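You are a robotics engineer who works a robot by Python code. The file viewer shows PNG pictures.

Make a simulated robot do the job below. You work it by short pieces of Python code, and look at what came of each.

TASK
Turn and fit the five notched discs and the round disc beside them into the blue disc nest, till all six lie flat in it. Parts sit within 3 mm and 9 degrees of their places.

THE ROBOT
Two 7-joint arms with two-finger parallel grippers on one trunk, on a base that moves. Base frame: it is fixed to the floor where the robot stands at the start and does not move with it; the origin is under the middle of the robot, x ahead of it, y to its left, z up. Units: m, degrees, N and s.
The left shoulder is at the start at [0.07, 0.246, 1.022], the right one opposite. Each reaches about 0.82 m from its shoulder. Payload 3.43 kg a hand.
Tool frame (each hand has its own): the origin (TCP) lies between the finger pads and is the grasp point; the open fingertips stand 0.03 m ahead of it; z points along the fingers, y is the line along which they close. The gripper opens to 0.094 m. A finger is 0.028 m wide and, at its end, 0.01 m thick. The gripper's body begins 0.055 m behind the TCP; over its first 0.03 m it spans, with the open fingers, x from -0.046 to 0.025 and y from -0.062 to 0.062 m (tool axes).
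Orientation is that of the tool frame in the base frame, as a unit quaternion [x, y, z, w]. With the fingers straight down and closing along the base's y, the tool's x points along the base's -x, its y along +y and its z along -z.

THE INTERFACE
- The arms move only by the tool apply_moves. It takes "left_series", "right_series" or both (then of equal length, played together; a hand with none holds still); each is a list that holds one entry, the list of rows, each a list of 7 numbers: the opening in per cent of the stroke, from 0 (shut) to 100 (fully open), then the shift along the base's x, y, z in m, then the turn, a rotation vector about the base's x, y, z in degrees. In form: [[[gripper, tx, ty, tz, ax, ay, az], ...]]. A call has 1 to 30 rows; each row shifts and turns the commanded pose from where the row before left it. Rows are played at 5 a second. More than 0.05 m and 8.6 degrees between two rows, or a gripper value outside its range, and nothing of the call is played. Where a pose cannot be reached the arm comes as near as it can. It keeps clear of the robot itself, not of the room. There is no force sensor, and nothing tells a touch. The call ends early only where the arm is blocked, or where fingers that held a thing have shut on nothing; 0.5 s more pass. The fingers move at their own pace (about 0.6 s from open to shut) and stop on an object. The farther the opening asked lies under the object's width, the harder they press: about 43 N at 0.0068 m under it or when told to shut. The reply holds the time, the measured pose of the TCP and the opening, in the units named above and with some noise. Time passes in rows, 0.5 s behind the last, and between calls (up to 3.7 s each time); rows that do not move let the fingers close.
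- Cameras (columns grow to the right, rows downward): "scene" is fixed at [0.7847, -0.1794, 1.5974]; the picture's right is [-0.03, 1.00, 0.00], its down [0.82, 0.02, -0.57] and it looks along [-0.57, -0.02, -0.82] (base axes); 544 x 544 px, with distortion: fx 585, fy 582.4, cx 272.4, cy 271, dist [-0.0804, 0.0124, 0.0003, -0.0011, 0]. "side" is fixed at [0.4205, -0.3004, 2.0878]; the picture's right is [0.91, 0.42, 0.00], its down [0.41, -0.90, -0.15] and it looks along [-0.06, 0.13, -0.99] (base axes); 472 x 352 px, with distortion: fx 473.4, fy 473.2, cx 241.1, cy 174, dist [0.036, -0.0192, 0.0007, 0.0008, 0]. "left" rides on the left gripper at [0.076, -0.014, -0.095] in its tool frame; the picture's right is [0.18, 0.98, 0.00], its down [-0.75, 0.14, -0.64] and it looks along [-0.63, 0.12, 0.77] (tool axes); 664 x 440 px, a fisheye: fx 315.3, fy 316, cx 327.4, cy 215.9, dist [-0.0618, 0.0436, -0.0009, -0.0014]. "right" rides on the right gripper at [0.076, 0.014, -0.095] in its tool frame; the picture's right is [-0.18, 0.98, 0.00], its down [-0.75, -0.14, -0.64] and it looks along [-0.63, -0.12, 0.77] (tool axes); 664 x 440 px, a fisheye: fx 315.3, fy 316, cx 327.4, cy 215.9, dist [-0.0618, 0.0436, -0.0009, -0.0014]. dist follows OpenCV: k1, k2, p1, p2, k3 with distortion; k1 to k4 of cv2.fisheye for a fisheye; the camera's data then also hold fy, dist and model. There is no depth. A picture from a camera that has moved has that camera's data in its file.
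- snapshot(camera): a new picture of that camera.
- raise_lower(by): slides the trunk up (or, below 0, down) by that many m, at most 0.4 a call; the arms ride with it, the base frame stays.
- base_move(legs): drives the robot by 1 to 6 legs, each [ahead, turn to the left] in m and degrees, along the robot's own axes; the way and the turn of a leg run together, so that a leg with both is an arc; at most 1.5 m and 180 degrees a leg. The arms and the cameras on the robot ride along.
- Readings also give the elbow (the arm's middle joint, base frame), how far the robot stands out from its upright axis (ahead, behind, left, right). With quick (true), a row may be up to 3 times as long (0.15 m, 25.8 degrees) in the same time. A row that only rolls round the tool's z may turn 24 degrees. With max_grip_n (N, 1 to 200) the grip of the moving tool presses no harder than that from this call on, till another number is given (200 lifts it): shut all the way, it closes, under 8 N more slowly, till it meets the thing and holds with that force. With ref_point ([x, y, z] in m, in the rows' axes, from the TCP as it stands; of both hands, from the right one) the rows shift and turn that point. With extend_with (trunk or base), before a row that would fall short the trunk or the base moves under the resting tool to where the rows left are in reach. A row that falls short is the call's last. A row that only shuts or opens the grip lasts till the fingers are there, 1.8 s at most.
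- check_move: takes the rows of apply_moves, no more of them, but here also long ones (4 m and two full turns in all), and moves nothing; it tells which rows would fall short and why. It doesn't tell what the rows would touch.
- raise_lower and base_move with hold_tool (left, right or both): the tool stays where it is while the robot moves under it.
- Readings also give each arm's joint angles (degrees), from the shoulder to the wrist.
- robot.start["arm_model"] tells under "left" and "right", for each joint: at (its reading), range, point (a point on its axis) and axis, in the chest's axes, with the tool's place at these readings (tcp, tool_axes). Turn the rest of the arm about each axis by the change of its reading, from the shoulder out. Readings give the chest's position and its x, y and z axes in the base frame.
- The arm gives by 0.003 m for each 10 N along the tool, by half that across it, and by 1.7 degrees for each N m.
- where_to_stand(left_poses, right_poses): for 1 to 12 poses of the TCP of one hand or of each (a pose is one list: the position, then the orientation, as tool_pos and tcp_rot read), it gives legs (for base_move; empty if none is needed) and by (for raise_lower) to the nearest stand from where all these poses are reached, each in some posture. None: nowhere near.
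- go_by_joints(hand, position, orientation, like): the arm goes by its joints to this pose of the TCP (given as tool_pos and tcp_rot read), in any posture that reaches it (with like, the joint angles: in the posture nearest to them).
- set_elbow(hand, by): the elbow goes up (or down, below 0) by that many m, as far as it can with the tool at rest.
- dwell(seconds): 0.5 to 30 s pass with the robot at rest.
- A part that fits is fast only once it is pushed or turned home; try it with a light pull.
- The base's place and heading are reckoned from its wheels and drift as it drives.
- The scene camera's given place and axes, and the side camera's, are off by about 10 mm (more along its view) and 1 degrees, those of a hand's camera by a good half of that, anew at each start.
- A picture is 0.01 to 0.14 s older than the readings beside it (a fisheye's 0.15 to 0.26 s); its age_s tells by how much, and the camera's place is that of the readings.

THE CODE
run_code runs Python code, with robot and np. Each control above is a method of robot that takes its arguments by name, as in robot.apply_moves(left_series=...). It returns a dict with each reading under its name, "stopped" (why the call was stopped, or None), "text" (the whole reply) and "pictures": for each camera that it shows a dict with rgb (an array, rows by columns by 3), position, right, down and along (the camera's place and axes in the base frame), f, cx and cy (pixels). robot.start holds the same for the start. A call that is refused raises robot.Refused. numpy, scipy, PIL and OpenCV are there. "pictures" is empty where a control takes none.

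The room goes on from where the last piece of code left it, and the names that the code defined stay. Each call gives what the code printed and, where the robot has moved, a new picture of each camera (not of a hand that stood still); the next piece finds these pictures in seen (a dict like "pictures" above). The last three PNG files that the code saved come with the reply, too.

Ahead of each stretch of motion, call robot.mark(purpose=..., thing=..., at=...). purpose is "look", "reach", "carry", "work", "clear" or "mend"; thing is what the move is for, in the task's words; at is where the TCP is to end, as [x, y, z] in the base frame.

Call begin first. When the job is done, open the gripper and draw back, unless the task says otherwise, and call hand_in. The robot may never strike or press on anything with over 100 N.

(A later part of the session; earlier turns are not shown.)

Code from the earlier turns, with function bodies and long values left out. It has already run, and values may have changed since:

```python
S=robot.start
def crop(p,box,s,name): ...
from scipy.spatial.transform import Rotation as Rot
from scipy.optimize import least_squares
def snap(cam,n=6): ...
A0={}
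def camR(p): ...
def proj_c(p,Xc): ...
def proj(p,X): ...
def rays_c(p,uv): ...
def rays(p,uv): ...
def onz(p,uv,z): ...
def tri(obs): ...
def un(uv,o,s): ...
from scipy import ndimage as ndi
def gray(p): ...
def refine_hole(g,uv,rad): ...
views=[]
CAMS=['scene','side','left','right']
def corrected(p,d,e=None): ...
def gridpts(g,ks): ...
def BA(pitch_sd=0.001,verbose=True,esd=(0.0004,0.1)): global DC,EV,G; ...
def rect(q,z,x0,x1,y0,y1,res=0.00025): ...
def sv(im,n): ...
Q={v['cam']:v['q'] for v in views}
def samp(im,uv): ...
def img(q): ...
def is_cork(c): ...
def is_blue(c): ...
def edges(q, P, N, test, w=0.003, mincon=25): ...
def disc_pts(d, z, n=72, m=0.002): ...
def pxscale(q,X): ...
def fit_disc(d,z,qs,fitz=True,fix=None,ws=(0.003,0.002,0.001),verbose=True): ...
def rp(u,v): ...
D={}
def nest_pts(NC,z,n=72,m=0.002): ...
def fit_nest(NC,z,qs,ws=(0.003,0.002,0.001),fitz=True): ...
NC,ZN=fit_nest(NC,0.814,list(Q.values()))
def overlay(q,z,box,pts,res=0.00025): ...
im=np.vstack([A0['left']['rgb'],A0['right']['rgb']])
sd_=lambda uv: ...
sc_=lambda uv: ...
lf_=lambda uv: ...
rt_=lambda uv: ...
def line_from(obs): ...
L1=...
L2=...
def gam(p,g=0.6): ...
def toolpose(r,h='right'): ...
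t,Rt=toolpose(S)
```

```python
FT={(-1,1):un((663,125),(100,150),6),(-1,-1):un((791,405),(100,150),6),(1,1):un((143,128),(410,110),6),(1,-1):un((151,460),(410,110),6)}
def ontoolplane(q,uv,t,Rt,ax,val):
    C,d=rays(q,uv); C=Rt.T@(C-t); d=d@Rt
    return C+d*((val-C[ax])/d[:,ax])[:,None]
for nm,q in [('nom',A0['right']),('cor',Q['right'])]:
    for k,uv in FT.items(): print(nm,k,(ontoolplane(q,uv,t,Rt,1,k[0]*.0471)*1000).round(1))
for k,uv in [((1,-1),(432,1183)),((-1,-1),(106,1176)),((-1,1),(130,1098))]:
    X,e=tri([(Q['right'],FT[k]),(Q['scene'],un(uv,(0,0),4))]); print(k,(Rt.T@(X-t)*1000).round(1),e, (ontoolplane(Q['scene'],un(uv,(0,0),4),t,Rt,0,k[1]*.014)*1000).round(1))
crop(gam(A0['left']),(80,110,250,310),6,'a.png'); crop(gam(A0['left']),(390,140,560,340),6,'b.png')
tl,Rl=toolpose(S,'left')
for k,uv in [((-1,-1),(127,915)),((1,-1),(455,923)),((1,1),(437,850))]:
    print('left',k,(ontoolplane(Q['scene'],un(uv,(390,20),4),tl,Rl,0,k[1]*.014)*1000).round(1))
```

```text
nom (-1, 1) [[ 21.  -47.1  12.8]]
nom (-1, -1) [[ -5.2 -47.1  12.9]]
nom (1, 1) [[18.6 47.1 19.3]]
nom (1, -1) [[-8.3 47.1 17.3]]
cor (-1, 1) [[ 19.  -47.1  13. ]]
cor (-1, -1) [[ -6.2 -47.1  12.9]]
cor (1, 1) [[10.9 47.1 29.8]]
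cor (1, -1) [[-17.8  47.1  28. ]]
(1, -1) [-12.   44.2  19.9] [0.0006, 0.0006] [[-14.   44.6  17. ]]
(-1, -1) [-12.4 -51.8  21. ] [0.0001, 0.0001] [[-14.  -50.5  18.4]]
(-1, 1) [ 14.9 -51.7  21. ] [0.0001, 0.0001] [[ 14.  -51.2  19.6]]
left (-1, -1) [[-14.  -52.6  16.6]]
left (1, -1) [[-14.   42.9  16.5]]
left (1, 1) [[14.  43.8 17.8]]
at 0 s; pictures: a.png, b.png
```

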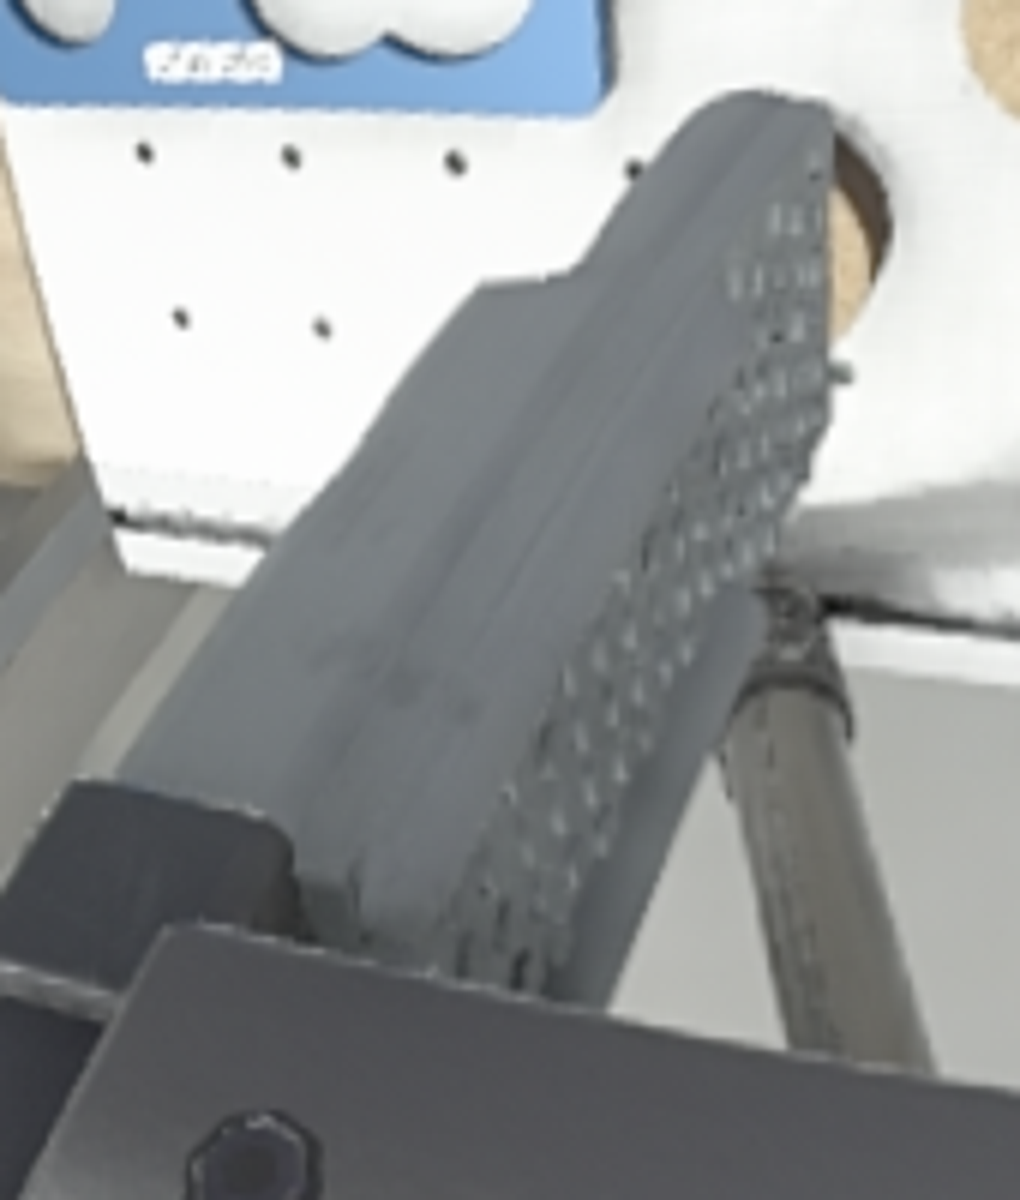

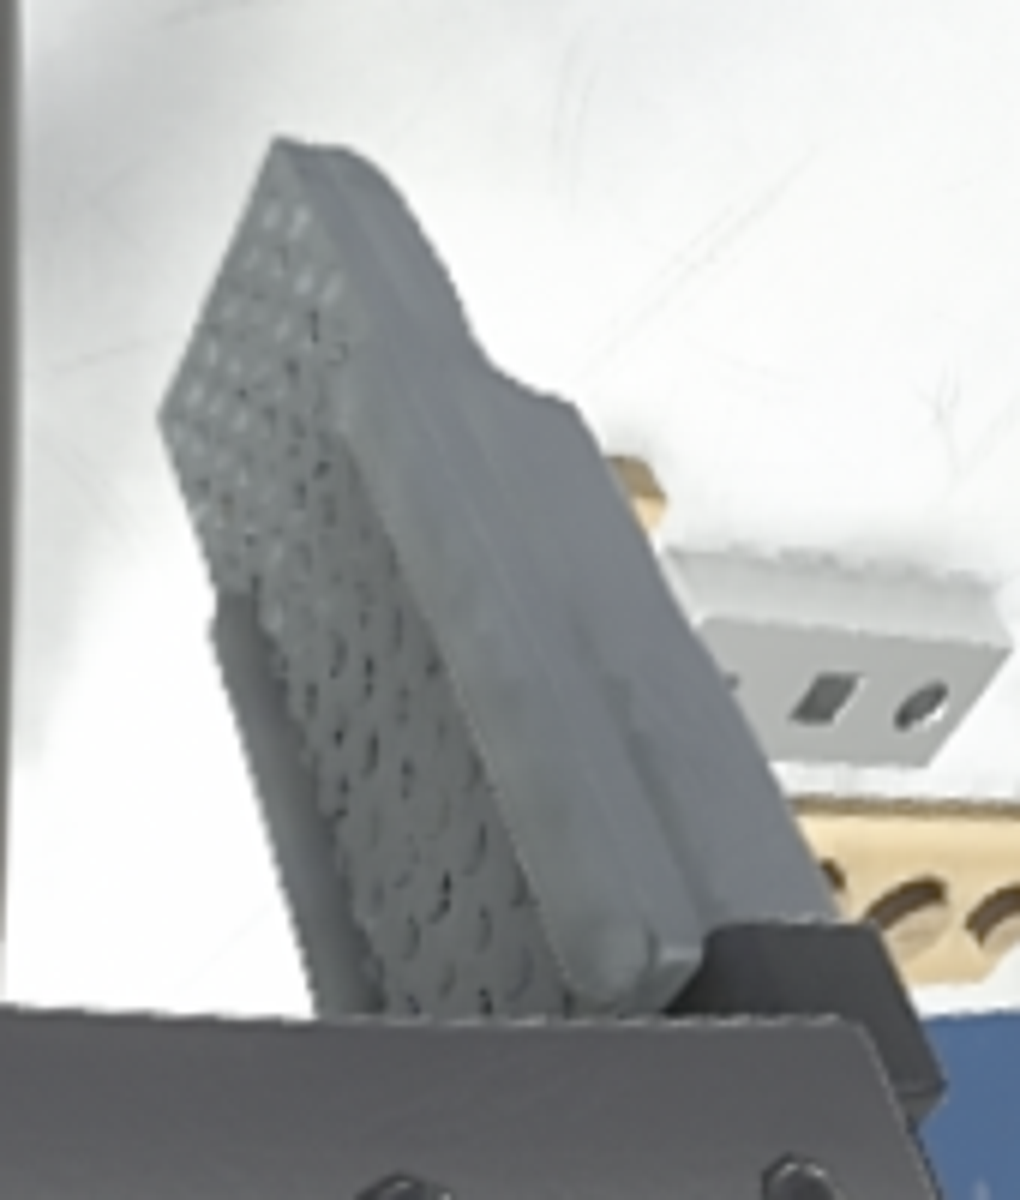

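```python
FTL={(-1,1):un((832,104),(80,110),6),(-1,-1):un((830,428),(80,110),6),(1,1):un((277,137),(390,140),6),(1,-1):un((158,415),(390,140),6)}
vi={v['cam']:v for v in views}
def tips(d,t,R,gap=0.0942): return [(k,np.array(uv),t,R,gap) for k,uv in d.items()]
vi['right']['tips']=tips(FT,t,Rt); vi['left']['tips']=tips(FTL,tl,Rl)
vi['scene']['tips']=tips({(1,-1):un((432,1183),(0,0),4),(-1,-1):un((106,1176),(0,0),4),(-1,1):un((130,1098),(0,0),4)},t,Rt)+tips({(-1,-1):un((127,915),(390,20),4),(1,-1):un((455,923),(390,20),4),(1,1):un((437,850),(390,20),4)},tl,Rl)
def BA(verbose=True,esd=(0.0005,0.12),x0=None):
    global G,DC,EV,TP
    hv=[i for i,v in enumerate(views) if v['cam'] in('left','right')]
    def unpack(x):
        return np.r_[x[:4],.05,.05],{c:x[7+6*i:13+6*i] for i,c in enumerate(CAMS)},{k:x[31+6*i:37+6*i] for i,k in enumerate(hv)},x[4:7]
    def res(x,rep=False):
        g,Dd,E,tp=unpack(x); out=[]
        for i,v in enumerate(views):
            ks=list(v['holes']); q=corrected(v['p'],Dd[v['cam']],E.get(i))
            if rep: v['q']=q
            if ks:
                r=(proj(q,gridpts(g,ks))-np.array([v['holes'][k] for k in ks]))
                if rep and verbose: print(i,v['cam'],len(ks),'rms px',np.sqrt((r**2).mean()).round(2), '' if i not in E else (np.round(E[i][:3]*1000,2),np.degrees(E[i][3:]).round(2)))
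                r=r.ravel()/v.get('sd',0.2)
                out.append(np.sign(r)*np.sqrt(2*4*(np.sqrt(1+r*r/4)-1)))
            if 'tips' in v:
                q0=corrected(v['p'],Dd[v['cam']])
                X=np.array([tt+RR@np.array([k[1]*tp[0],k[0]*(gap/2+tp[1]),tp[2]]) for k,uv,tt,RR,gap in v['tips']])
                r=proj(q0,X)-np.array([a[1] for a in v['tips']])
                if rep and verbose: print('   tips',r.round(1).tolist())
                out.append(r.ravel()/(0.5 if i in E else 0.8))
        for c in CAMS:
            f=1 if c in('scene','side') else 0.6
            out.append(Dd[c][:3]/(np.array([.007,.007,.014])*f)); out.append(Dd[c][3:]/np.radians(0.7*f))
        for k in E: out.append(E[k][:3]/esd[0]); out.append(E[k][3:]/np.radians(esd[1]))
        out.append((tp-[.014,0,.03])/[.0005,.0007,.003])
        return np.concatenate(out)
    x0=np.r_[G[:4],.014,0,.028,np.concatenate([DC[c] for c in CAMS]),np.zeros(6*len(hv))]
    s=least_squares(res,x0,x_scale=0.01)
    G,DC,EV,TP=unpack(s.x); res(s.x,True)
    sd=np.sqrt(np.diag(np.linalg.inv(s.jac.T@s.jac)))
    if verbose:
        print('grid',G.round(5),'tip',TP.round(4),'sd',sd[:7].round(5))
        for i,c in enumerate(CAMS): print(c,(DC[c][:3]*1000).round(1),np.degrees(DC[c][3:]).round(2),'sd',(sd[7+6*i:10+6*i]*1000).round(1),np.degrees(sd[10+6*i:13+6*i]).round(2))
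def rebase(Gold):
    global NC,ZN
    dth=G[3]-Gold[3]; M=np.array([[np.cos(dth),-np.sin(dth)],[np.sin(dth),np.cos(dth)]])
    NC[:,:2]=(NC[:,:2]-Gold[:2])@M.T+G[:2]; ZN+=G[2]-Gold[2]
    for k in D:
        D[k][:2]=M@(D[k][:2]-Gold[:2])+G[:2]
        if len(D[k])>3: D[k][3]+=dth
def reBA(**kw):
    Go=G.copy(); BA(**kw); rebase(Go)
reBA()
Q={v['cam']:v['q'] for v in views}
NC,ZN=fit_nest(NC,ZN,list(Q.values()))
for k in D: print(k); D[k],zz=fit_disc(D[k],G[2]+.02,list(Q.values()))
print(ZN-G[2])
```

```text
0 scene 22 rms px 0.07 
   tips [[1.1, 0.4], [0.7, -0.0], [0.6, -0.0], [0.3, -0.0], [-0.4, -0.2], [-0.7, -0.3]]
1 left 19 rms px 0.12 (array([-0.36,  0.68, -0.32]), array([0.01, 0.1 , 0.11]))
   tips [[-0.3, 0.1], [0.2, -0.5], [-0.2, -0.1], [-0.0, 0.8]]
2 right 11 rms px 0.06 (array([ 0.07, -0.18,  0.08]), array([ 0.02, -0.03, -0.06]))
   tips [[-0.1, -0.1], [0.3, 0.3], [0.4, 0.1], [-0.5, -0.4]]
3 side 22 rms px 0.13 
grid [ 0.43512 -0.11369  0.80084  0.03821  0.05     0.05   ] tip [0.0136 0.0007 0.0272] sd [0.00049 0.00034 0.00237 0.00139 0.00011 0.00025 0.0023 ]
scene [-2.   0.9 14.1] [-0.18  0.81 -0.05] sd [1.5 2.  2. ] [0.12 0.11 0.06]
side [ 2.1 -7.6  4.8] [ 0.55 -0.23 -0.12] sd [5.8 5.5 2.7] [0.24 0.26 0.1 ]
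left [2.7 1.2 6.6] [ 0.44 -0.07  0.15] sd [0.4 1.5 1.9] [0.14 0.14 0.1 ]
right [ 2.2 -2.5 11.9] [ 0.05 -0.02  0.38] sd [0.4 1.5 1.9] [0.19 0.14 0.1 ]
[249, 249, 250, 247] 0.15 z 0.8115427505173377
[[ 437.1 -298.8   20.7]
 [ 404.8 -288.2   28.7]
 [ 407.1 -243.2   26. ]
 [ 435.4 -217.3   23.8]
 [ 428.  -183.4   28.7]
 [ 388.1 -174.3   20.6]]
0 1 dist 34.0 ang 161.9  inner(i) 5.3 inner(i+1) 13.3
1 2 dist 45.1 ang 87.1  inner(i) 19.1 inner(i+1) 16.4
2 3 dist 38.3 ang 42.4  inner(i) 14.6 inner(i+1) 12.3
3 4 dist 34.7 ang 102.3  inner(i) 6.0 inner(i+1) 10.9
4 5 dist 41.0 ang 167.2  inner(i) 20.4 inner(i+1) 12.3
A
  n [79, 77, 50, 71] mad px 0.23 xy r [354.7 -82.5  27.8] z 820.7 phi -14.0 dist 47.8 rn 28.5 inner 19.4
B
  n [57, 66, 67, 61] mad px 0.16 xy r [ 394.7 -102.2   19.9] z 820.8 phi -81.5 dist 45.3 rn 33.1 inner 12.2
C
  n [78, 78, 76] mad px 0.15 xy r [350.   -4.6  22.9] z 820.7 phi -100.8 dist 39.3 rn 26.5 inner 12.8
R
  n [72, 72, 72, 72] mad px 0.18 xy r [430.9 -29.7  25.2] z 820.4 
E
  n [86, 16, 93, 93] mad px 0.15 xy r [ 493.6 -100.3   27.8] z 820.8 phi -97.6 dist 34.7 rn 23.4 inner 11.3
F
  n [43, 53, 58, 64] mad px 0.15 xy r [ 5.094e+02 -4.000e-01  1.940e+01] z 820.9 phi -95.9 dist 33.2 rn 27.7 inner 5.6
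0.010698459675263172
at 0 s; pictures: none, as the robot has not moved
```

```python
from scipy.spatial.transform import Slerp
R0=Rot.from_quat([0,1,0,0])
def ori(psi,tilt=0): return Rot.from_euler('z',psi,degrees=True)*Rot.from_euler('y',tilt,degrees=True)*R0
def bez(P,s):
    P=[np.array(p,float) for p in P]
    while len(P)>1: P=[(1-s)*a+s*b for a,b in zip(P[:-1],P[1:])]
    return P[0]
sm=lambda u:(lambda v:v*v*(3-2*v))(np.clip(u,0,1))
def path(ctrl,Ra,Rb,ga,gb,n,rw=(0,1),gw=(0,0.8)):
    sl=Slerp([0,1],Rot.concatenate([Ra,Rb])); out=[]
    for i in range(n+1):
        u=i/n; w=np.clip((u-rw[0])/(rw[1]-rw[0]),0,1); w=0.5*w+0.5*sm(w)
        out.append((bez(ctrl,sm(u)),sl(float(w)),ga+(gb-ga)*np.clip((u-gw[0])/(gw[1]-gw[0]),0,1)))
    return out
def rows_of(ps):
    return [[float(b[2])]+[float(x) for x in b[0]-a[0]]+[float(x) for x in (b[1]*a[1].inv()).as_rotvec(degrees=True)] for a,b in zip(ps[:-1],ps[1:])]
def stat(rows):
    r=np.array(rows); print(len(r),'rows, max step',np.linalg.norm(r[:,1:4],axis=1).max().round(4),np.linalg.norm(r[:,4:],axis=1).max().round(2))
pct=lambda w:100*w/0.0942
ZT=G[2]
tgt=np.r_[D['R'][:2],ZT+.02+TP[2]+.03]
p0=np.array(S['right_tool_pos'])
rr=rows_of(path([p0,[.42,-.25,.97],[tgt[0],tgt[1]-.01,.93],tgt],Rot.from_quat(S['right_tcp_rot']),ori(0),100,pct(.07),18))
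pl=np.array(S['left_tool_pos']); RL=Rot.from_quat(S['left_tcp_rot'])
rl=rows_of(path([pl,pl+[-.01,.18,0]],RL,RL,100,100,12))+[[100,0,0,0,0,0,0]]*6
stat(rr);stat(rl)
c=robot.check_move(right_series=[rr],left_series=[rl]); print(c['text']); print(c.keys())
# whole job, coarse
seq=[(p0,ori(0),80)]
zg=ZT+.01+TP[2]
for k,i,a,b in [('R',2,0,0),('A',1,-14,87),('C',3,79,42),('E',4,82,102),('F',0,84,-18),('B',5,-81,-13)]:
    seq+= [(np.r_[D[k][:2],zg],ori(a),80),(np.r_[NC[i,:2],zg],ori(b),80)]
print(robot.check_move(right_series=[rows_of(seq)],left_series=[[[100,-.01,.18,0,0,0,0]]+[[100,0,0,0,0,0,0]]*11])['text'])
```

```text
18 rows, max step 0.0424 0.0
18 rows, max step 0.0223 0.0
right hand would fall short: row 5, 6, 7, 8, 9, 10, 11, 12, 13, 14, 15, 16 (row 5: the arm would meet the robot's body; short by 0.028 m and 0.0 degrees; another posture of the arm reaches the last pose; with extend_with the robot looks for a place from which the rows are in reach)
dict_keys(['stopped', 'text', 'right hand would fall short', 'pictures'])
right hand would fall short: row 1, 2, 3, 4 (row 1: the arm would meet the robot's body; short by 0.352 m and 0.0 degrees; another posture of the arm reaches the last pose; with extend_with the robot looks for a place from which the rows are in reach)
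at 0 s; pictures: scene, side
```

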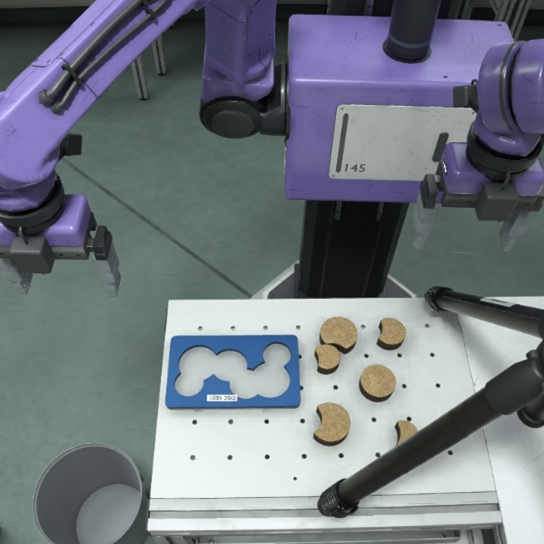

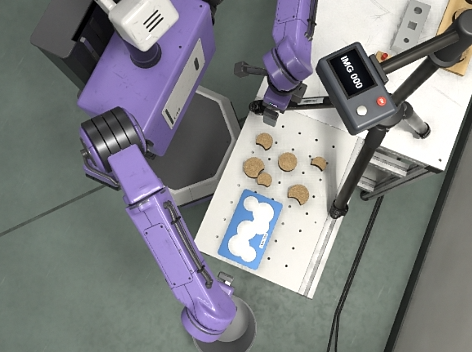

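```python
AM=S['arm_model']; CH=np.array([0,0,1.0215])
def fk(qd,h='right',ch=None):
    m=AM[h]; R=np.eye(3); t=np.zeros(3); pts=[];axs=[]; ch=CH if ch is None else ch
    for i in range(7):
        p=np.array(m['point'][i]); a=np.array(m['axis'][i]); a=a/np.linalg.norm(a)
        pts.append(R@p+t+ch); axs.append(R@a)
        Ri=Rot.from_rotvec(a*np.radians(qd[i]-m['at'][i])).as_matrix()
        t=t+R@(p-Ri@p); R=R@Ri
    return R@np.array(m['tcp'])+t+ch,R@np.array(m['tool_axes']).T,np.array(pts),np.array(axs)
def ik(p,Rg,q0,ez=None,h='right'):
    rg=np.array(AM[h]['range']); q0=np.array(q0,float)
    def res(q):
        t,R,pts,_=fk(q,h)
        return np.r_[(t-p)*1000,Rot.from_matrix(R@Rg.as_matrix().T).as_rotvec()*300,(q-q0)*0.002,0 if ez is None else (pts[3][2]-ez)*100]
    s=least_squares(res,np.clip(q0,rg[:,0]+.1,rg[:,1]-.1),bounds=(rg[:,0],rg[:,1])); return s.x,np.linalg.norm(s.fun[:6])
q0=S['right_joint angles']
for ez in [1.28,1.25,1.22,1.19,1.16,1.13]:
    q,e=ik(p0,ori(0),np.array(q0)+[0,20,-20,0,0,0,0],ez); print('start',ez,q.round(),round(e,2),fk(q)[2][3].round(3))
    q,e=ik(tgt,ori(0),q,ez); print('   tgt',ez,q.round(),round(e,2),fk(q)[2][3].round(3))
for ez in [1.19,1.15,1.11]:
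    print(ez); qq=q.copy()
    for p,Rg,_ in seq[1:]:
        qq,e=ik(p,Rg,qq,ez); print('  ',qq.round(),round(e,2),fk(qq)[2][3].round(3))
```

```text
start 1.28 [160. -18. -46. 102.  55. -94. -21.] 0.0 [ 0.183 -0.175  1.28 ]
   tgt 1.28 [158. -13.  28. 106.  15. -56.  46.] 0.06 [ 0.2   -0.168  1.27 ]
start 1.25 [155. -23. -53. 102.  64. -98. -24.] 0.12 [ 0.204 -0.155  1.263]
   tgt 1.25 [163. -23.  23. 106.  33. -58.  33.] 0.06 [ 0.174 -0.122  1.263]
start 1.22 [155. -23. -53. 102.  64. -98. -24.] 0.38 [ 0.204 -0.155  1.263]
   tgt 1.22 [163. -23.  23. 106.  33. -58.  33.] 0.21 [ 0.174 -0.122  1.263]
start 1.19 [155. -23. -53. 102.  64. -98. -24.] 0.65 [ 0.204 -0.155  1.263]
   tgt 1.19 [163. -23.  23. 106.  33. -58.  33.] 0.35 [ 0.175 -0.122  1.263]
start 1.16 [154. -23. -54. 102.  64. -98. -24.] 0.92 [ 0.205 -0.155  1.263]
   tgt 1.16 [163. -23.  23. 106.  33. -58.  34.] 0.49 [ 0.175 -0.122  1.263]
start 1.13 [154. -23. -54. 102.  64. -99. -24.] 1.19 [ 0.205 -0.155  1.262]
   tgt 1.13 [162. -23.  23. 106.  33. -58.  34.] 0.63 [ 0.175 -0.122  1.263]
1.19
   [157. -23.  23. 107.  28. -51.  33.] 0.35 [ 0.199 -0.122  1.251]
   [159. -23.  -8. 126.  51. -49. -18.] 0.38 [ 0.192 -0.137  1.262]
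   [170. -20.  26. 128.  33. -42.  36.] 0.92 [ 0.143 -0.137  1.281]
   [158.  50.  13. 126. -46. -69. -26.] 0.0 [ 0.168 -0.462  1.19 ]
   [129.  15.  59. 119. -43. -69.  26.] 0.0 [ 0.302 -0.295  1.19 ]
   [143.  41.  30. 120. -43. -69.  27.] 0.0 [ 0.227 -0.424  1.19 ]
   [131.  18.  41. 100. -32. -68. -11.] 0.0 [ 0.296 -0.318  1.19 ]
   [140.  38.  35. 120. -43. -69. -27.] 0.0 [ 0.241 -0.411  1.19 ]
   [130.  -3.  39.  84. -15. -67. -17.] 0.0 [ 0.305 -0.212  1.19 ]
   [153.  47.  15. 119. -42. -69.  74.] 0.0 [ 0.187 -0.453  1.19 ]
   [134.  30.  48. 122. -44. -69. 171.] 0.0 [ 0.273 -0.37   1.19 ]
   [142.  41.  37. 129. -46. -69.  95.] 0.0 [ 0.229 -0.422  1.19 ]
1.15
   [157. -23.  23. 107.  28. -51.  33.] 0.58 [ 0.199 -0.122  1.251]
   [159. -23.  -8. 126.  51. -49. -18.] 0.6 [ 0.192 -0.137  1.262]
   [170. -20.  26. 128.  33. -42.  36.] 1.34 [ 0.143 -0.136  1.281]
   [153.  59.  21. 126. -50. -79. -19.] 0.0 [ 0.165 -0.489  1.15 ]
   [119.  19.  67. 119. -48. -79.  33.] 0.0 [ 0.322 -0.316  1.15 ]
   [135.  49.  41. 120. -48. -79.  34.] 0.0 [ 0.23  -0.453  1.15 ]
   [122.  26.  53. 100. -41. -78.  -1.] 0.0 [ 0.308 -0.352  1.15 ]
   [131.  46.  46. 120. -48. -79. -20.] 0.0 [ 0.247 -0.438  1.15 ]
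   [120.   7.  54.  84. -32. -78.  -3.] 0.0 [ 0.331 -0.257  1.15 ]
   [148.  57.  25. 119. -48. -79.  81.] 0.0 [ 0.183 -0.481  1.15 ]
   [132.  31.  49. 122. -45. -71. 172.] 0.6 [ 0.275 -0.376  1.182]
   [133.  48.  46. 129. -50. -79. 102.] 0.0 [ 0.236 -0.448  1.15 ]
1.11
   [157. -23.  23. 107.  28. -51.  33.] 0.82 [ 0.199 -0.122  1.251]
   [159. -23.  -8. 126.  51. -49. -18.] 0.81 [ 0.192 -0.137  1.262]
   [170. -20.  26. 128.  34. -42.  36.] 1.76 [ 0.143 -0.135  1.28 ]
   [145.  67.  32. 126. -52. -89. -13.] 0.0 [ 0.164 -0.507  1.11 ]
   [110.  22.  74. 119. -51. -89.  39.] 0.0 [ 0.334 -0.33   1.11 ]
   [124.  56.  53. 120. -51. -89.  41.] 0.0 [ 0.232 -0.471  1.11 ]
   [113.  31.  65. 100. -47. -88.   6.] 0.0 [ 0.316 -0.373  1.11 ]
   [121.  51.  58. 120. -51. -89. -14.] 0.0 [ 0.251 -0.456  1.11 ]
   [110.  12.  66.  84. -42. -88.   6.] 0.0 [ 0.345 -0.281  1.11 ]
   [138.  65.  37. 119. -51. -89.  87.] 0.0 [ 0.181 -0.5    1.11 ]
   [132.  31.  50. 122. -45. -71. 172.] 1.34 [ 0.276 -0.377  1.181]
   [122.  54.  58. 129. -52. -89. 107.] 0.0 [ 0.241 -0.465  1.11 ]
at 0 s; pictures: none, as the robot has not moved
```

```python
w1=np.array([0.42,-0.22,0.94])
for ez in [1.27,1.24,1.21]:
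    q1,e=ik(w1,ori(0),[145,35,25,115,-40,-70,50],ez); print(q1.round(),round(e,2),fk(q1)[2][3].round(3))
    for u in np.linspace(0,1,6):
        tt,RR,pts,_=fk(np.array(q0)*(1-u)+q1*u); print('   ',tt.round(3),RR[:,2].round(2),pts[3].round(3))
```

```text
[167.  28.  19. 120. -15. -72.  53.] 0.0 [ 0.155 -0.372  1.27 ]
    [ 0.412 -0.418  1.049] [ 0. -0. -1.] [ 0.146 -0.222  1.301]
    [ 0.413 -0.387  0.998] [-0.12  0.02 -0.99] [ 0.151 -0.254  1.301]
    [ 0.412 -0.35   0.961] [-0.19  0.01 -0.98] [ 0.155 -0.284  1.297]
    [ 0.413 -0.309  0.939] [-0.19 -0.02 -0.98] [ 0.157 -0.314  1.291]
    [ 0.416 -0.265  0.932] [-0.12 -0.03 -0.99] [ 0.157 -0.343  1.282]
    [ 0.42 -0.22  0.94] [ 0. -0. -1.] [ 0.155 -0.372  1.27 ]
[162.  37.  26. 120. -23. -80.  64.] 0.0 [ 0.167 -0.412  1.24 ]
    [ 0.412 -0.418  1.049] [ 0. -0. -1.] [ 0.146 -0.222  1.301]
    [ 0.408 -0.384  0.988] [-0.17  0.03 -0.98] [ 0.156 -0.263  1.299]
    [ 0.404 -0.345  0.947] [-0.26  0.01 -0.96] [ 0.164 -0.302  1.291]
    [ 0.404 -0.303  0.925] [-0.26 -0.02 -0.96] [ 0.168 -0.341  1.279]
    [ 0.41  -0.26   0.922] [-0.17 -0.04 -0.98] [ 0.17  -0.377  1.261]
    [ 0.42 -0.22  0.94] [ 0.  0. -1.] [ 0.167 -0.412  1.24 ]
[156.  45.  34. 120. -27. -87.  72.] 0.0 [ 0.179 -0.439  1.21 ]
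    [ 0.412 -0.418  1.049] [ 0. -0. -1.] [ 0.146 -0.222  1.301]
    [ 0.405 -0.379  0.978] [-0.22  0.04 -0.97] [ 0.162 -0.27   1.297]
    [ 0.397 -0.336  0.933] [-0.34  0.01 -0.94] [ 0.174 -0.316  1.284]
    [ 0.396 -0.293  0.912] [-0.33 -0.03 -0.94] [ 0.181 -0.36   1.265]
    [ 0.404 -0.253  0.914] [-0.21 -0.05 -0.98] [ 0.183 -0.401  1.24 ]
    [ 0.42 -0.22  0.94] [ 0.  0. -1.] [ 0.179 -0.439  1.21 ]
at 0 s; pictures: none, as the robot has not moved
```

```python
q1,e=ik(w1,ori(0),[145,35,25,115,-40,-70,50],1.22)
robot.mark(purpose='reach',thing='round disc',at=w1.tolist())
r=robot.go_by_joints(hand='right',position=w1.tolist(),orientation=[0,1,0,0],like=[float(a) for a in q1])
print(r['text'])
```

```text
time: 2.6
left_tool_pos: [0.3573, 0.0356, 1.0803]
left_tcp_rot: [-0.002, 1.0, 0.001, 0.0]
left_finger_gap: 0.0943
left_joint angles: [141.6, 26.7, 78.5, 103.9, 100.0, 113.3, -143.6]
left_elbow: [0.2394, 0.3521, 1.2299]
right_tool_pos: [0.4204, -0.2201, 0.9402]
right_tcp_rot: [0.001, 1.0, 0.001, 0.001]
right_finger_gap: 0.0942
right_joint angles: [154.9, 46.7, 35.9, 119.7, -28.3, -88.3, 73.4]
right_elbow: [0.1781, -0.443, 1.2077]
trunk travel left (down, up): [-0.602, 0.238]
robot x, y, heading: [-0.0025, 0.0015, 0.2]
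stands out: [0.475, 0.272, 0.414, 0.524]
chest position: [0.0003, -0.001, 1.0219]
chest axes: [[1.0, 0.0, -0.0001], [0.0, 1.0, 0.0001], [0.0001, -0.0001, 1.0]]
at 3 s; pictures: scene, right, side
```

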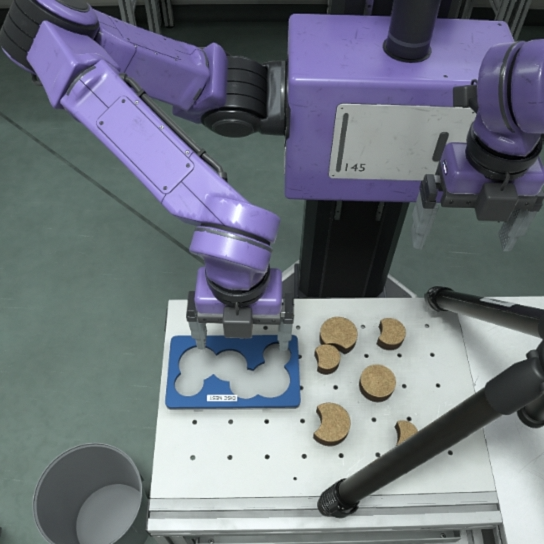

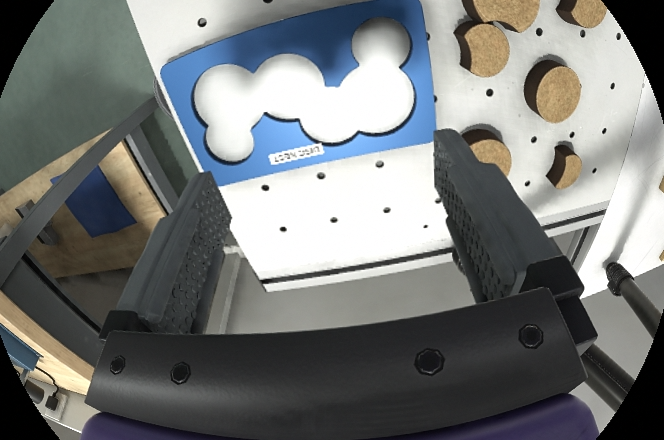

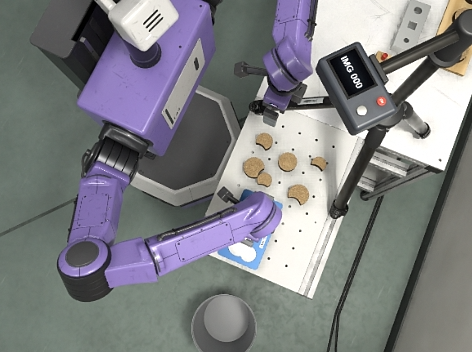

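```python
def find_holes(q,tol=0.004):
    # rectify around each hole, fit its rim
    hh={}; g=gray(q); rs=0.0002; n=45
    a=np.arange(-n,n+1)*rs; X,Y=np.meshgrid(a,a,indexing='ij'); Rr=np.hypot(X,Y)
    for k in [(i,j) for i in range(5) for j in range(8)]:
        c=gridpts(G,[k])[0]; c0=c.copy(); ok=True
        if ((c-q['C'])@q['R'])[2]<0.01: continue
        for it in range(4):
            uv=proj(q,np.c_[c[0]+X.ravel(),c[1]+Y.ravel(),np.full(X.size,c[2])]); m=(Rr<0.0075).ravel()
            if uv[m].min()<1 or uv[m,0].max()>g.shape[1]-2 or uv[m,1].max()>g.shape[0]-2: ok=False;break
            w=ndi.map_coordinates(g,[uv[:,1],uv[:,0]],order=1,mode='nearest').reshape(X.shape)
            ring=(Rr>0.0058)&(Rr<0.0075); bg=np.percentile(w[ring],60)
            d=np.clip((bg-w)/bg-0.15,0,0.25)*(Rr<(0.007 if it==0 else 0.0052))
            if bg<110 or d.max()<0.2: ok=False;break
            c=c+[(d*X).sum()/d.sum(),(d*Y).sum()/d.sum(),0]
        if not ok: continue
        area=(d>0.125).sum()*rs*rs; rr=np.sqrt(area/np.pi)
        if w[ring].std()>0.07*bg or not 0.0022<rr<0.0042 or np.linalg.norm(c-c0)>tol: continue
        hh[k]=proj(q,c)[0]
    return hh
def addview(cam='right',n=4,**kw):
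    p,_=snap(cam,n); q=corrected(p,DC[cam]); hh=find_holes(q)
    v=dict(cam=cam,p=p,holes=hh,q=q); views.append(v); return v
v=addview(); print(list(v['holes']))
reBA()
q=v['q']
fit_nest(NC,ZN,[q],fitz=False)
NC,ZN=fit_nest(NC,ZN,[u['q'] for u in views])
for k in D: print(k); D[k],zz=fit_disc(D[k],G[2]+.02,[u['q'] for u in views])
im=overlay(q,ZN,(0.35,0.49,-0.35,-0.14),nest_pts(NC,ZN)[0],0.00015); sv(im,'a.png')
im=overlay(q,ZN-0.008,(0.35,0.49,-0.35,-0.14),nest_pts(NC,ZN)[0],0.00015); sv(im,'b.png')
```

```text
[(0, 0), (1, 5), (1, 7), (2, 4), (2, 7), (3, 0), (3, 1), (3, 2), (3, 5), (3, 6), (3, 7), (4, 0), (4, 1), (4, 2), (4, 5)]
0 scene 22 rms px 0.07 
   tips [[0.9, 0.4], [0.8, -0.0], [0.7, 0.1], [0.4, 0.0], [-0.5, -0.2], [-0.8, -0.2]]
1 left 19 rms px 0.12 (array([-0.57,  0.76, -0.09]), array([0.02, 0.11, 0.11]))
   tips [[-0.3, 0.1], [0.3, -0.5], [-0.3, -0.1], [-0.1, 0.7]]
2 right 11 rms px 0.07 (array([-0.09, -0.23,  0.25]), array([ 0.08, -0.02, -0.01]))
   tips [[-0.3, -0.1], [0.2, 0.4], [0.5, 0.0], [-0.3, -0.4]]
3 side 22 rms px 0.13 
4 right 15 rms px 0.08 (array([ 0.45, -0.06, -0.5 ]), array([-0.05, -0.02, -0.06]))
grid [ 0.43489 -0.11365  0.80094  0.03814  0.05     0.05   ] tip [0.0136 0.0005 0.0271] sd [0.00041 0.0003  0.00235 0.00132 0.00011 0.00022 0.0023 ]
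scene [-2.2  1.1 14.2] [-0.15  0.82 -0.06] sd [1.5 2.  2. ] [0.12 0.11 0.06]
side [ 2.1 -7.6  4.7] [ 0.56 -0.24 -0.11] sd [5.8 5.5 2.6] [0.24 0.26 0.09]
left [2.8 1.2 6.9] [ 0.46 -0.11  0.14] sd [0.4 1.5 1.9] [0.14 0.13 0.1 ]
right [ 2.3 -2.5 12.5] [ 0.08 -0.05  0.39] sd [0.3 1.5 1.9] [0.11 0.1  0.08]
[220] 0.14 z 0.811639674079041
[[ 437.3 -299.3   20.8]
 [ 404.9 -288.7   28.9]
 [ 407.1 -243.1   26. ]
 [ 435.3 -217.6   23.9]
 [ 427.9 -183.1   28.9]
 [ 388.1 -173.8   20.8]]
0 1 dist 34.1 ang 161.9  inner(i) 5.1 inner(i+1) 13.3
1 2 dist 45.6 ang 87.2  inner(i) 19.6 inner(i+1) 16.6
2 3 dist 38.0 ang 42.1  inner(i) 14.1 inner(i+1) 12.0
3 4 dist 35.3 ang 102.0  inner(i) 6.5 inner(i+1) 11.5
4 5 dist 40.9 ang 167.0  inner(i) 20.2 inner(i+1) 12.0
[249, 248, 249, 245, 224] 0.19 z 0.8118309505854192
[[ 437.1 -298.9   20.7]
 [ 404.8 -288.3   28.8]
 [ 407.  -243.1   26. ]
 [ 435.2 -217.4   23.8]
 [ 427.9 -183.3   28.7]
 [ 388.  -174.2   20.7]]
0 1 dist 34.0 ang 161.9  inner(i) 5.2 inner(i+1) 13.3
1 2 dist 45.3 ang 87.2  inner(i) 19.3 inner(i+1) 16.5
2 3 dist 38.2 ang 42.4  inner(i) 14.4 inner(i+1) 12.2
3 4 dist 34.9 ang 102.1  inner(i) 6.1 inner(i+1) 11.1
4 5 dist 40.9 ang 167.1  inner(i) 20.3 inner(i+1) 12.2
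A
  n [79, 78, 51, 72, 40] mad px 0.21 xy r [354.5 -82.4  27.8] z 820.9 phi -13.7 dist 46.2 rn 27.0 inner 19.2
B
  n [59, 68, 69, 63, 68] mad px 0.18 xy r [ 394.6 -102.    19.8] z 820.9 phi -82.0 dist 43.5 rn 31.3 inner 12.2
C
  n [73, 73, 70, 32] mad px 0.16 xy r [349.8  -4.5  22.8] z 820.7 phi -99.0 dist 46.4 rn 33.7 inner 12.8
R
  n [72, 72, 72, 71, 72] mad px 0.21 xy r [430.7 -29.6  25.1] z 820.6 
E
  n [86, 15, 93, 93, 29] mad px 0.16 xy r [ 493.4 -100.2   27.7] z 820.9 phi -97.7 dist 34.6 rn 23.3 inner 11.4
F
  n [42, 51, 56, 62, 53] mad px 0.15 xy r [ 5.092e+02 -4.000e-01  1.940e+01] z 821.1 phi -96.6 dist 35.3 rn 29.7 inner 5.6
at 3 s; pictures: a.png, b.png
```

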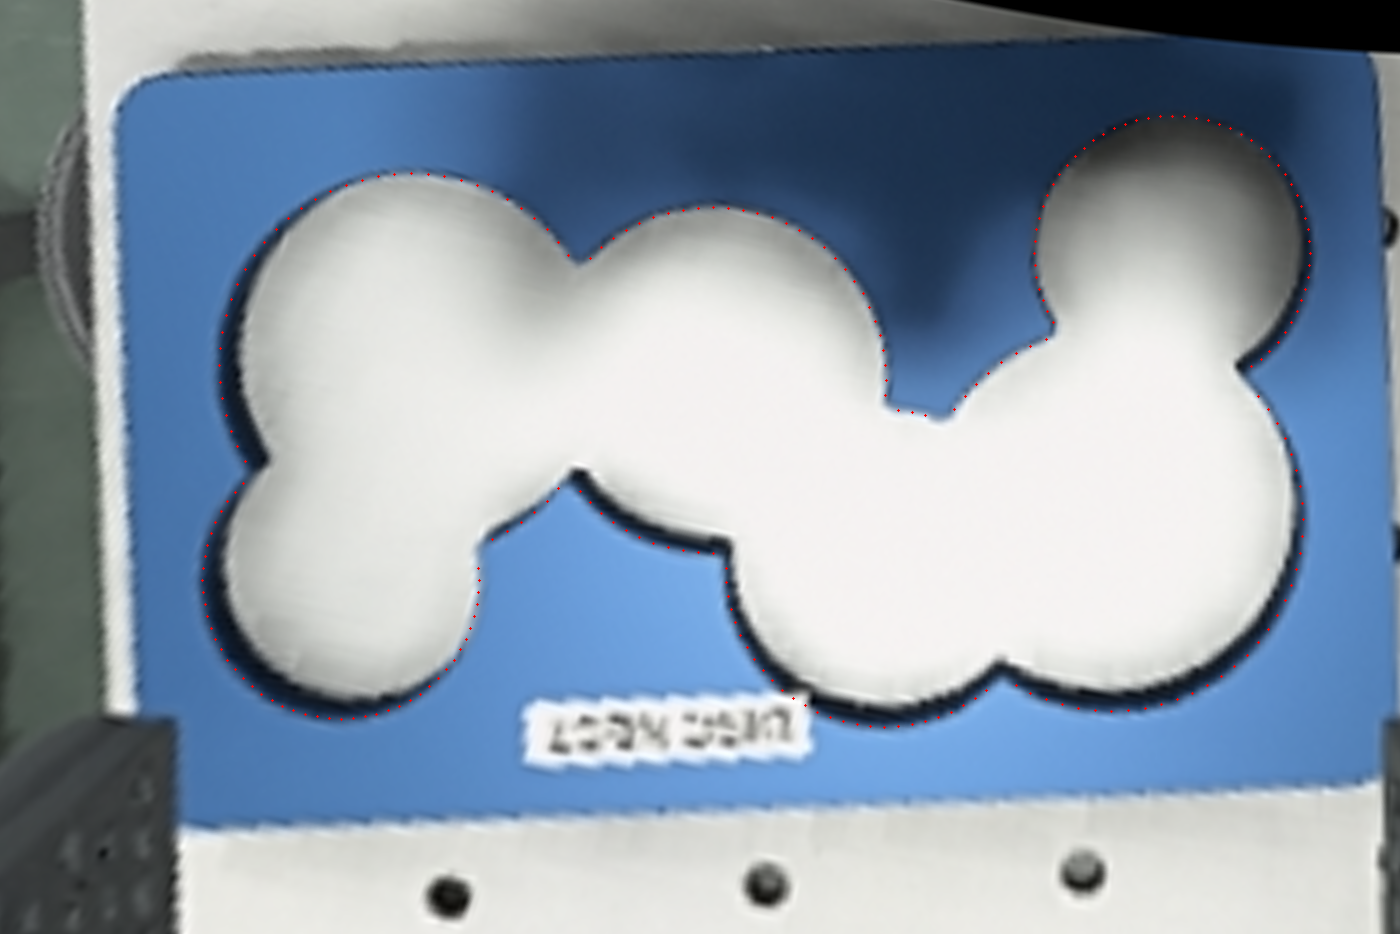

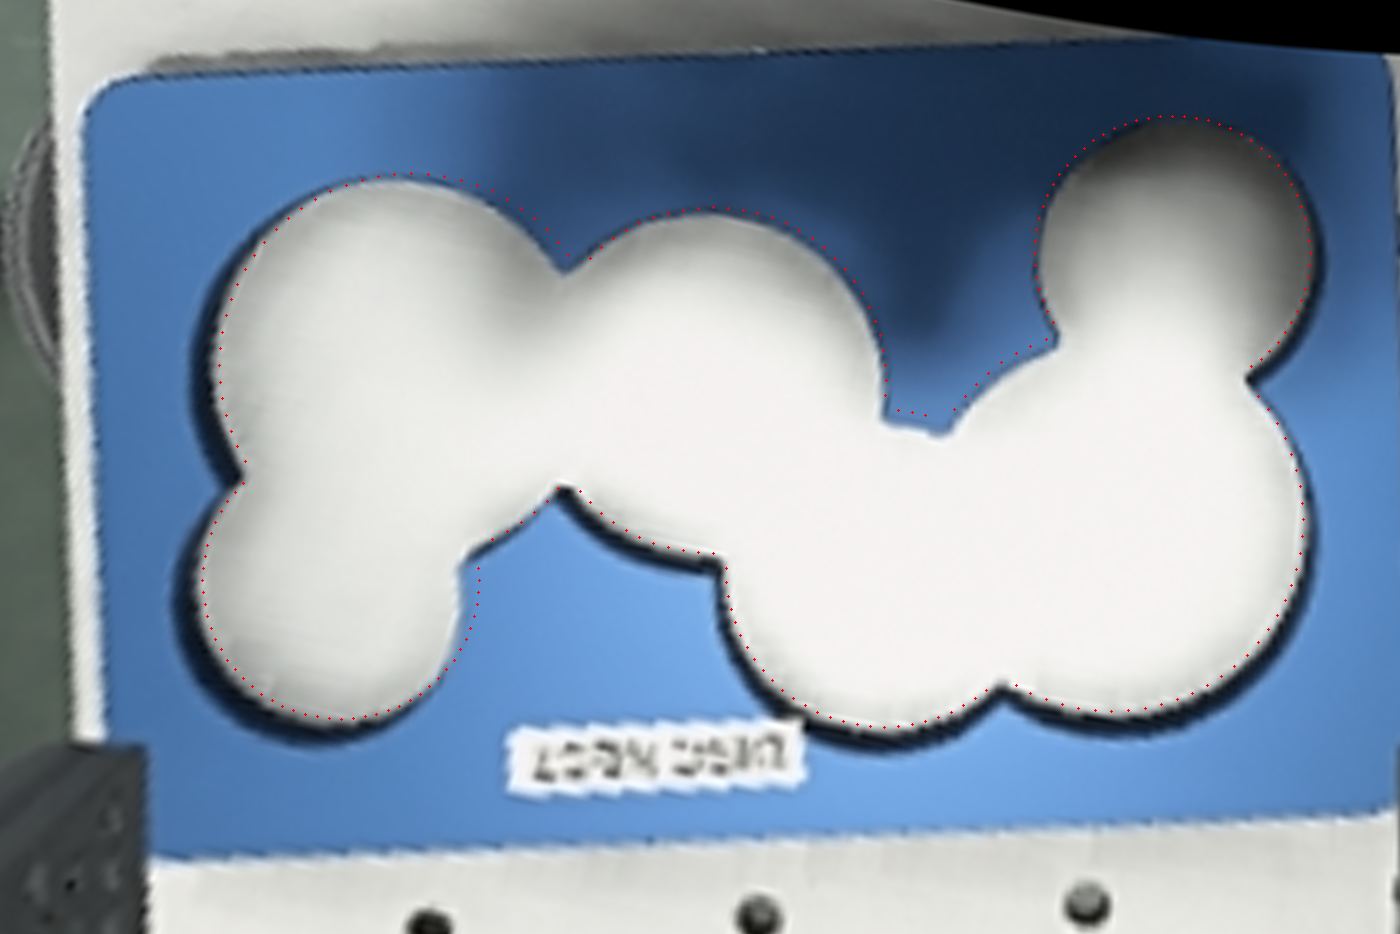

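```python
cur=dict(p=w1.copy(),R=ori(0),g=100.)
def hop(pa,pb,Ra,Rb,ga,gb,zc,n,up=0.3,down=0.35,gw=(0.2,0.8)):
    # rise, travel and descend, blended: vertical at both ends
    sl=Slerp([0,1],Rot.concatenate([Ra,Rb])); out=[]
    a=up*0.5; b=1-down*0.55
    for i in range(n+1):
        u=i/n; w=np.clip((u-a)/(b-a),0,1)
        xy=pa[:2]+(pb[:2]-pa[:2])*sm(w)
        z=pa[2]+((zc-pa[2])*sm(u/up) if up>0 else (zc-pa[2])*sm(w))+((pb[2]-zc)*sm((u-1+down)/down) if down>0 else (pb[2]-zc)*sm(w))
        out.append((np.r_[xy,z],sl(float(0.5*w+0.5*sm(w))),ga+(gb-ga)*np.clip((u-gw[0])/(gw[1]-gw[0]),0,1)))
    return out
ZT=G[2]; zg=ZT+.010+TP[2]
tgt=np.r_[D['R'][:2],zg]
ps=hop(cur['p'],tgt,cur['R'],ori(0),100,pct(.07),zg+0.05,18,up=0,down=0.45)
rr=rows_of(ps); stat(rr)
print(np.array([p[0] for p in ps]).round(3))
print(robot.check_move(right_series=[rr],left_series=[rl])['text'])
seq=[(cur['p'],ori(0),80),(cur['p'],ori(0),80)]
for k,i,a,b in [('R',2,0,0),('A',1,-14,87),('C',3,79,42),('E',4,82,102),('F',0,84,-18),('B',5,-81,-13)]:
    seq+= [(np.r_[D[k][:2],zg],ori(a),80),(np.r_[NC[i,:2],zg],ori(b),80)]
print(robot.check_move(right_series=[rows_of(seq)],left_series=[[[100,-.01,.18,0,0,0,0]]+[[100,0,0,0,0,0,0]]*12])['text'])
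```

```text
18 rows, max step 0.0218 0.0
[[ 0.42  -0.22   0.94 ]
 [ 0.42  -0.217  0.939]
 [ 0.421 -0.209  0.937]
 [ 0.421 -0.196  0.933]
 [ 0.422 -0.18   0.929]
 [ 0.423 -0.161  0.924]
 [ 0.424 -0.141  0.918]
 [ 0.426 -0.12   0.913]
 [ 0.427 -0.099  0.907]
 [ 0.428 -0.08   0.902]
 [ 0.429 -0.062  0.897]
 [ 0.43  -0.047  0.89 ]
 [ 0.43  -0.036  0.882]
 [ 0.431 -0.03   0.872]
 [ 0.431 -0.03   0.863]
 [ 0.431 -0.03   0.854]
 [ 0.431 -0.03   0.846]
 [ 0.431 -0.03   0.84 ]
 [ 0.431 -0.03   0.838]]
every row is in reach
every row is in reach
at 3 s; pictures: scene, side
```

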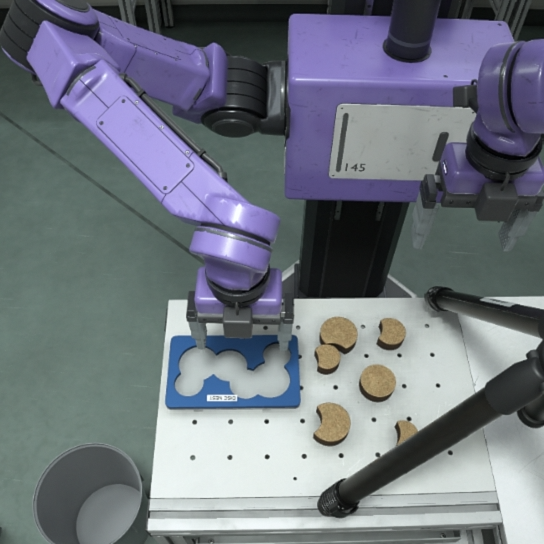

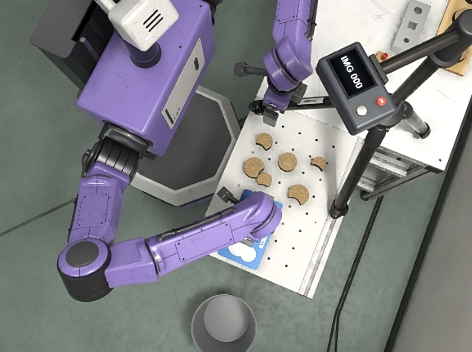

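```python
def play(ps,**kw):
    global r
    rows=rows_of(ps); stat(rows)
    r=robot.apply_moves(right_series=[rows],**kw)
    cur.update(p=ps[-1][0].copy(),R=ps[-1][1],g=ps[-1][2])
    t,Rm=toolpose(r)
    print('stopped',r['stopped'],'t',r['time'],'pos',t,'err mm',((t-cur['p'])*1000).round(1),'rot err',(Rot.from_matrix(Rm)*cur['R'].inv()).as_rotvec(degrees=True).round(2),'gap',r['right_finger_gap'])
    print('joints',r['right_joint angles'],'elbow',r['right_elbow'],'chest',r['chest position'],[k for k in r if k not in S])
    return r
robot.mark(purpose='reach',thing='round disc',at=tgt.tolist())
play(ps,left_series=[rl]); print(r['text'])
```

```text
18 rows, max step 0.0218 0.0
stopped None t 6.5 pos [ 0.4312 -0.0294  0.8391] err mm [0.5 0.2 1. ] rot err [ 0.11  0.   -0.23] gap 0.0701
joints [132.5, 11.7, 48.1, 106.6, -32.9, -65.3, 84.1] elbow [0.295, -0.284, 1.2027] chest [0.0001, -0.0004, 1.0215] ["left joints allow a turn about the tool's z of", "right joints allow a turn about the tool's z of"]
time: 6.5
left_tool_pos: [0.3468, 0.2159, 1.0784]
left_tcp_rot: [-0.002, 1.0, 0.001, 0.0]
left_finger_gap: 0.0943
left_joint angles: [154.3, 58.0, 65.1, 118.3, 86.4, 129.0, -168.5]
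left_elbow: [0.1588, 0.4755, 1.1749]
right_tool_pos: [0.4312, -0.0294, 0.8391]
right_tcp_rot: [0.002, 1.0, 0.001, 0.0]
right_finger_gap: 0.0701
right_joint angles: [132.5, 11.7, 48.1, 106.6, -32.9, -65.3, 84.1]
right_elbow: [0.295, -0.284, 1.2027]
left joints allow a turn about the tool's z of: [0.0, -340.0]
right joints allow a turn about the tool's z of: [130.0, -320.0]
trunk travel left (down, up): [-0.602, 0.238]
robot x, y, heading: [-0.0025, 0.0015, 0.2]
stands out: [0.487, 0.272, 0.551, 0.35]
chest position: [0.0001, -0.0004, 1.0215]
chest axes: [[1.0, 0.0, -0.0001], [0.0, 1.0, -0.0002], [0.0001, 0.0002, 1.0]]
at 6 s; pictures: scene, right, left, side
```

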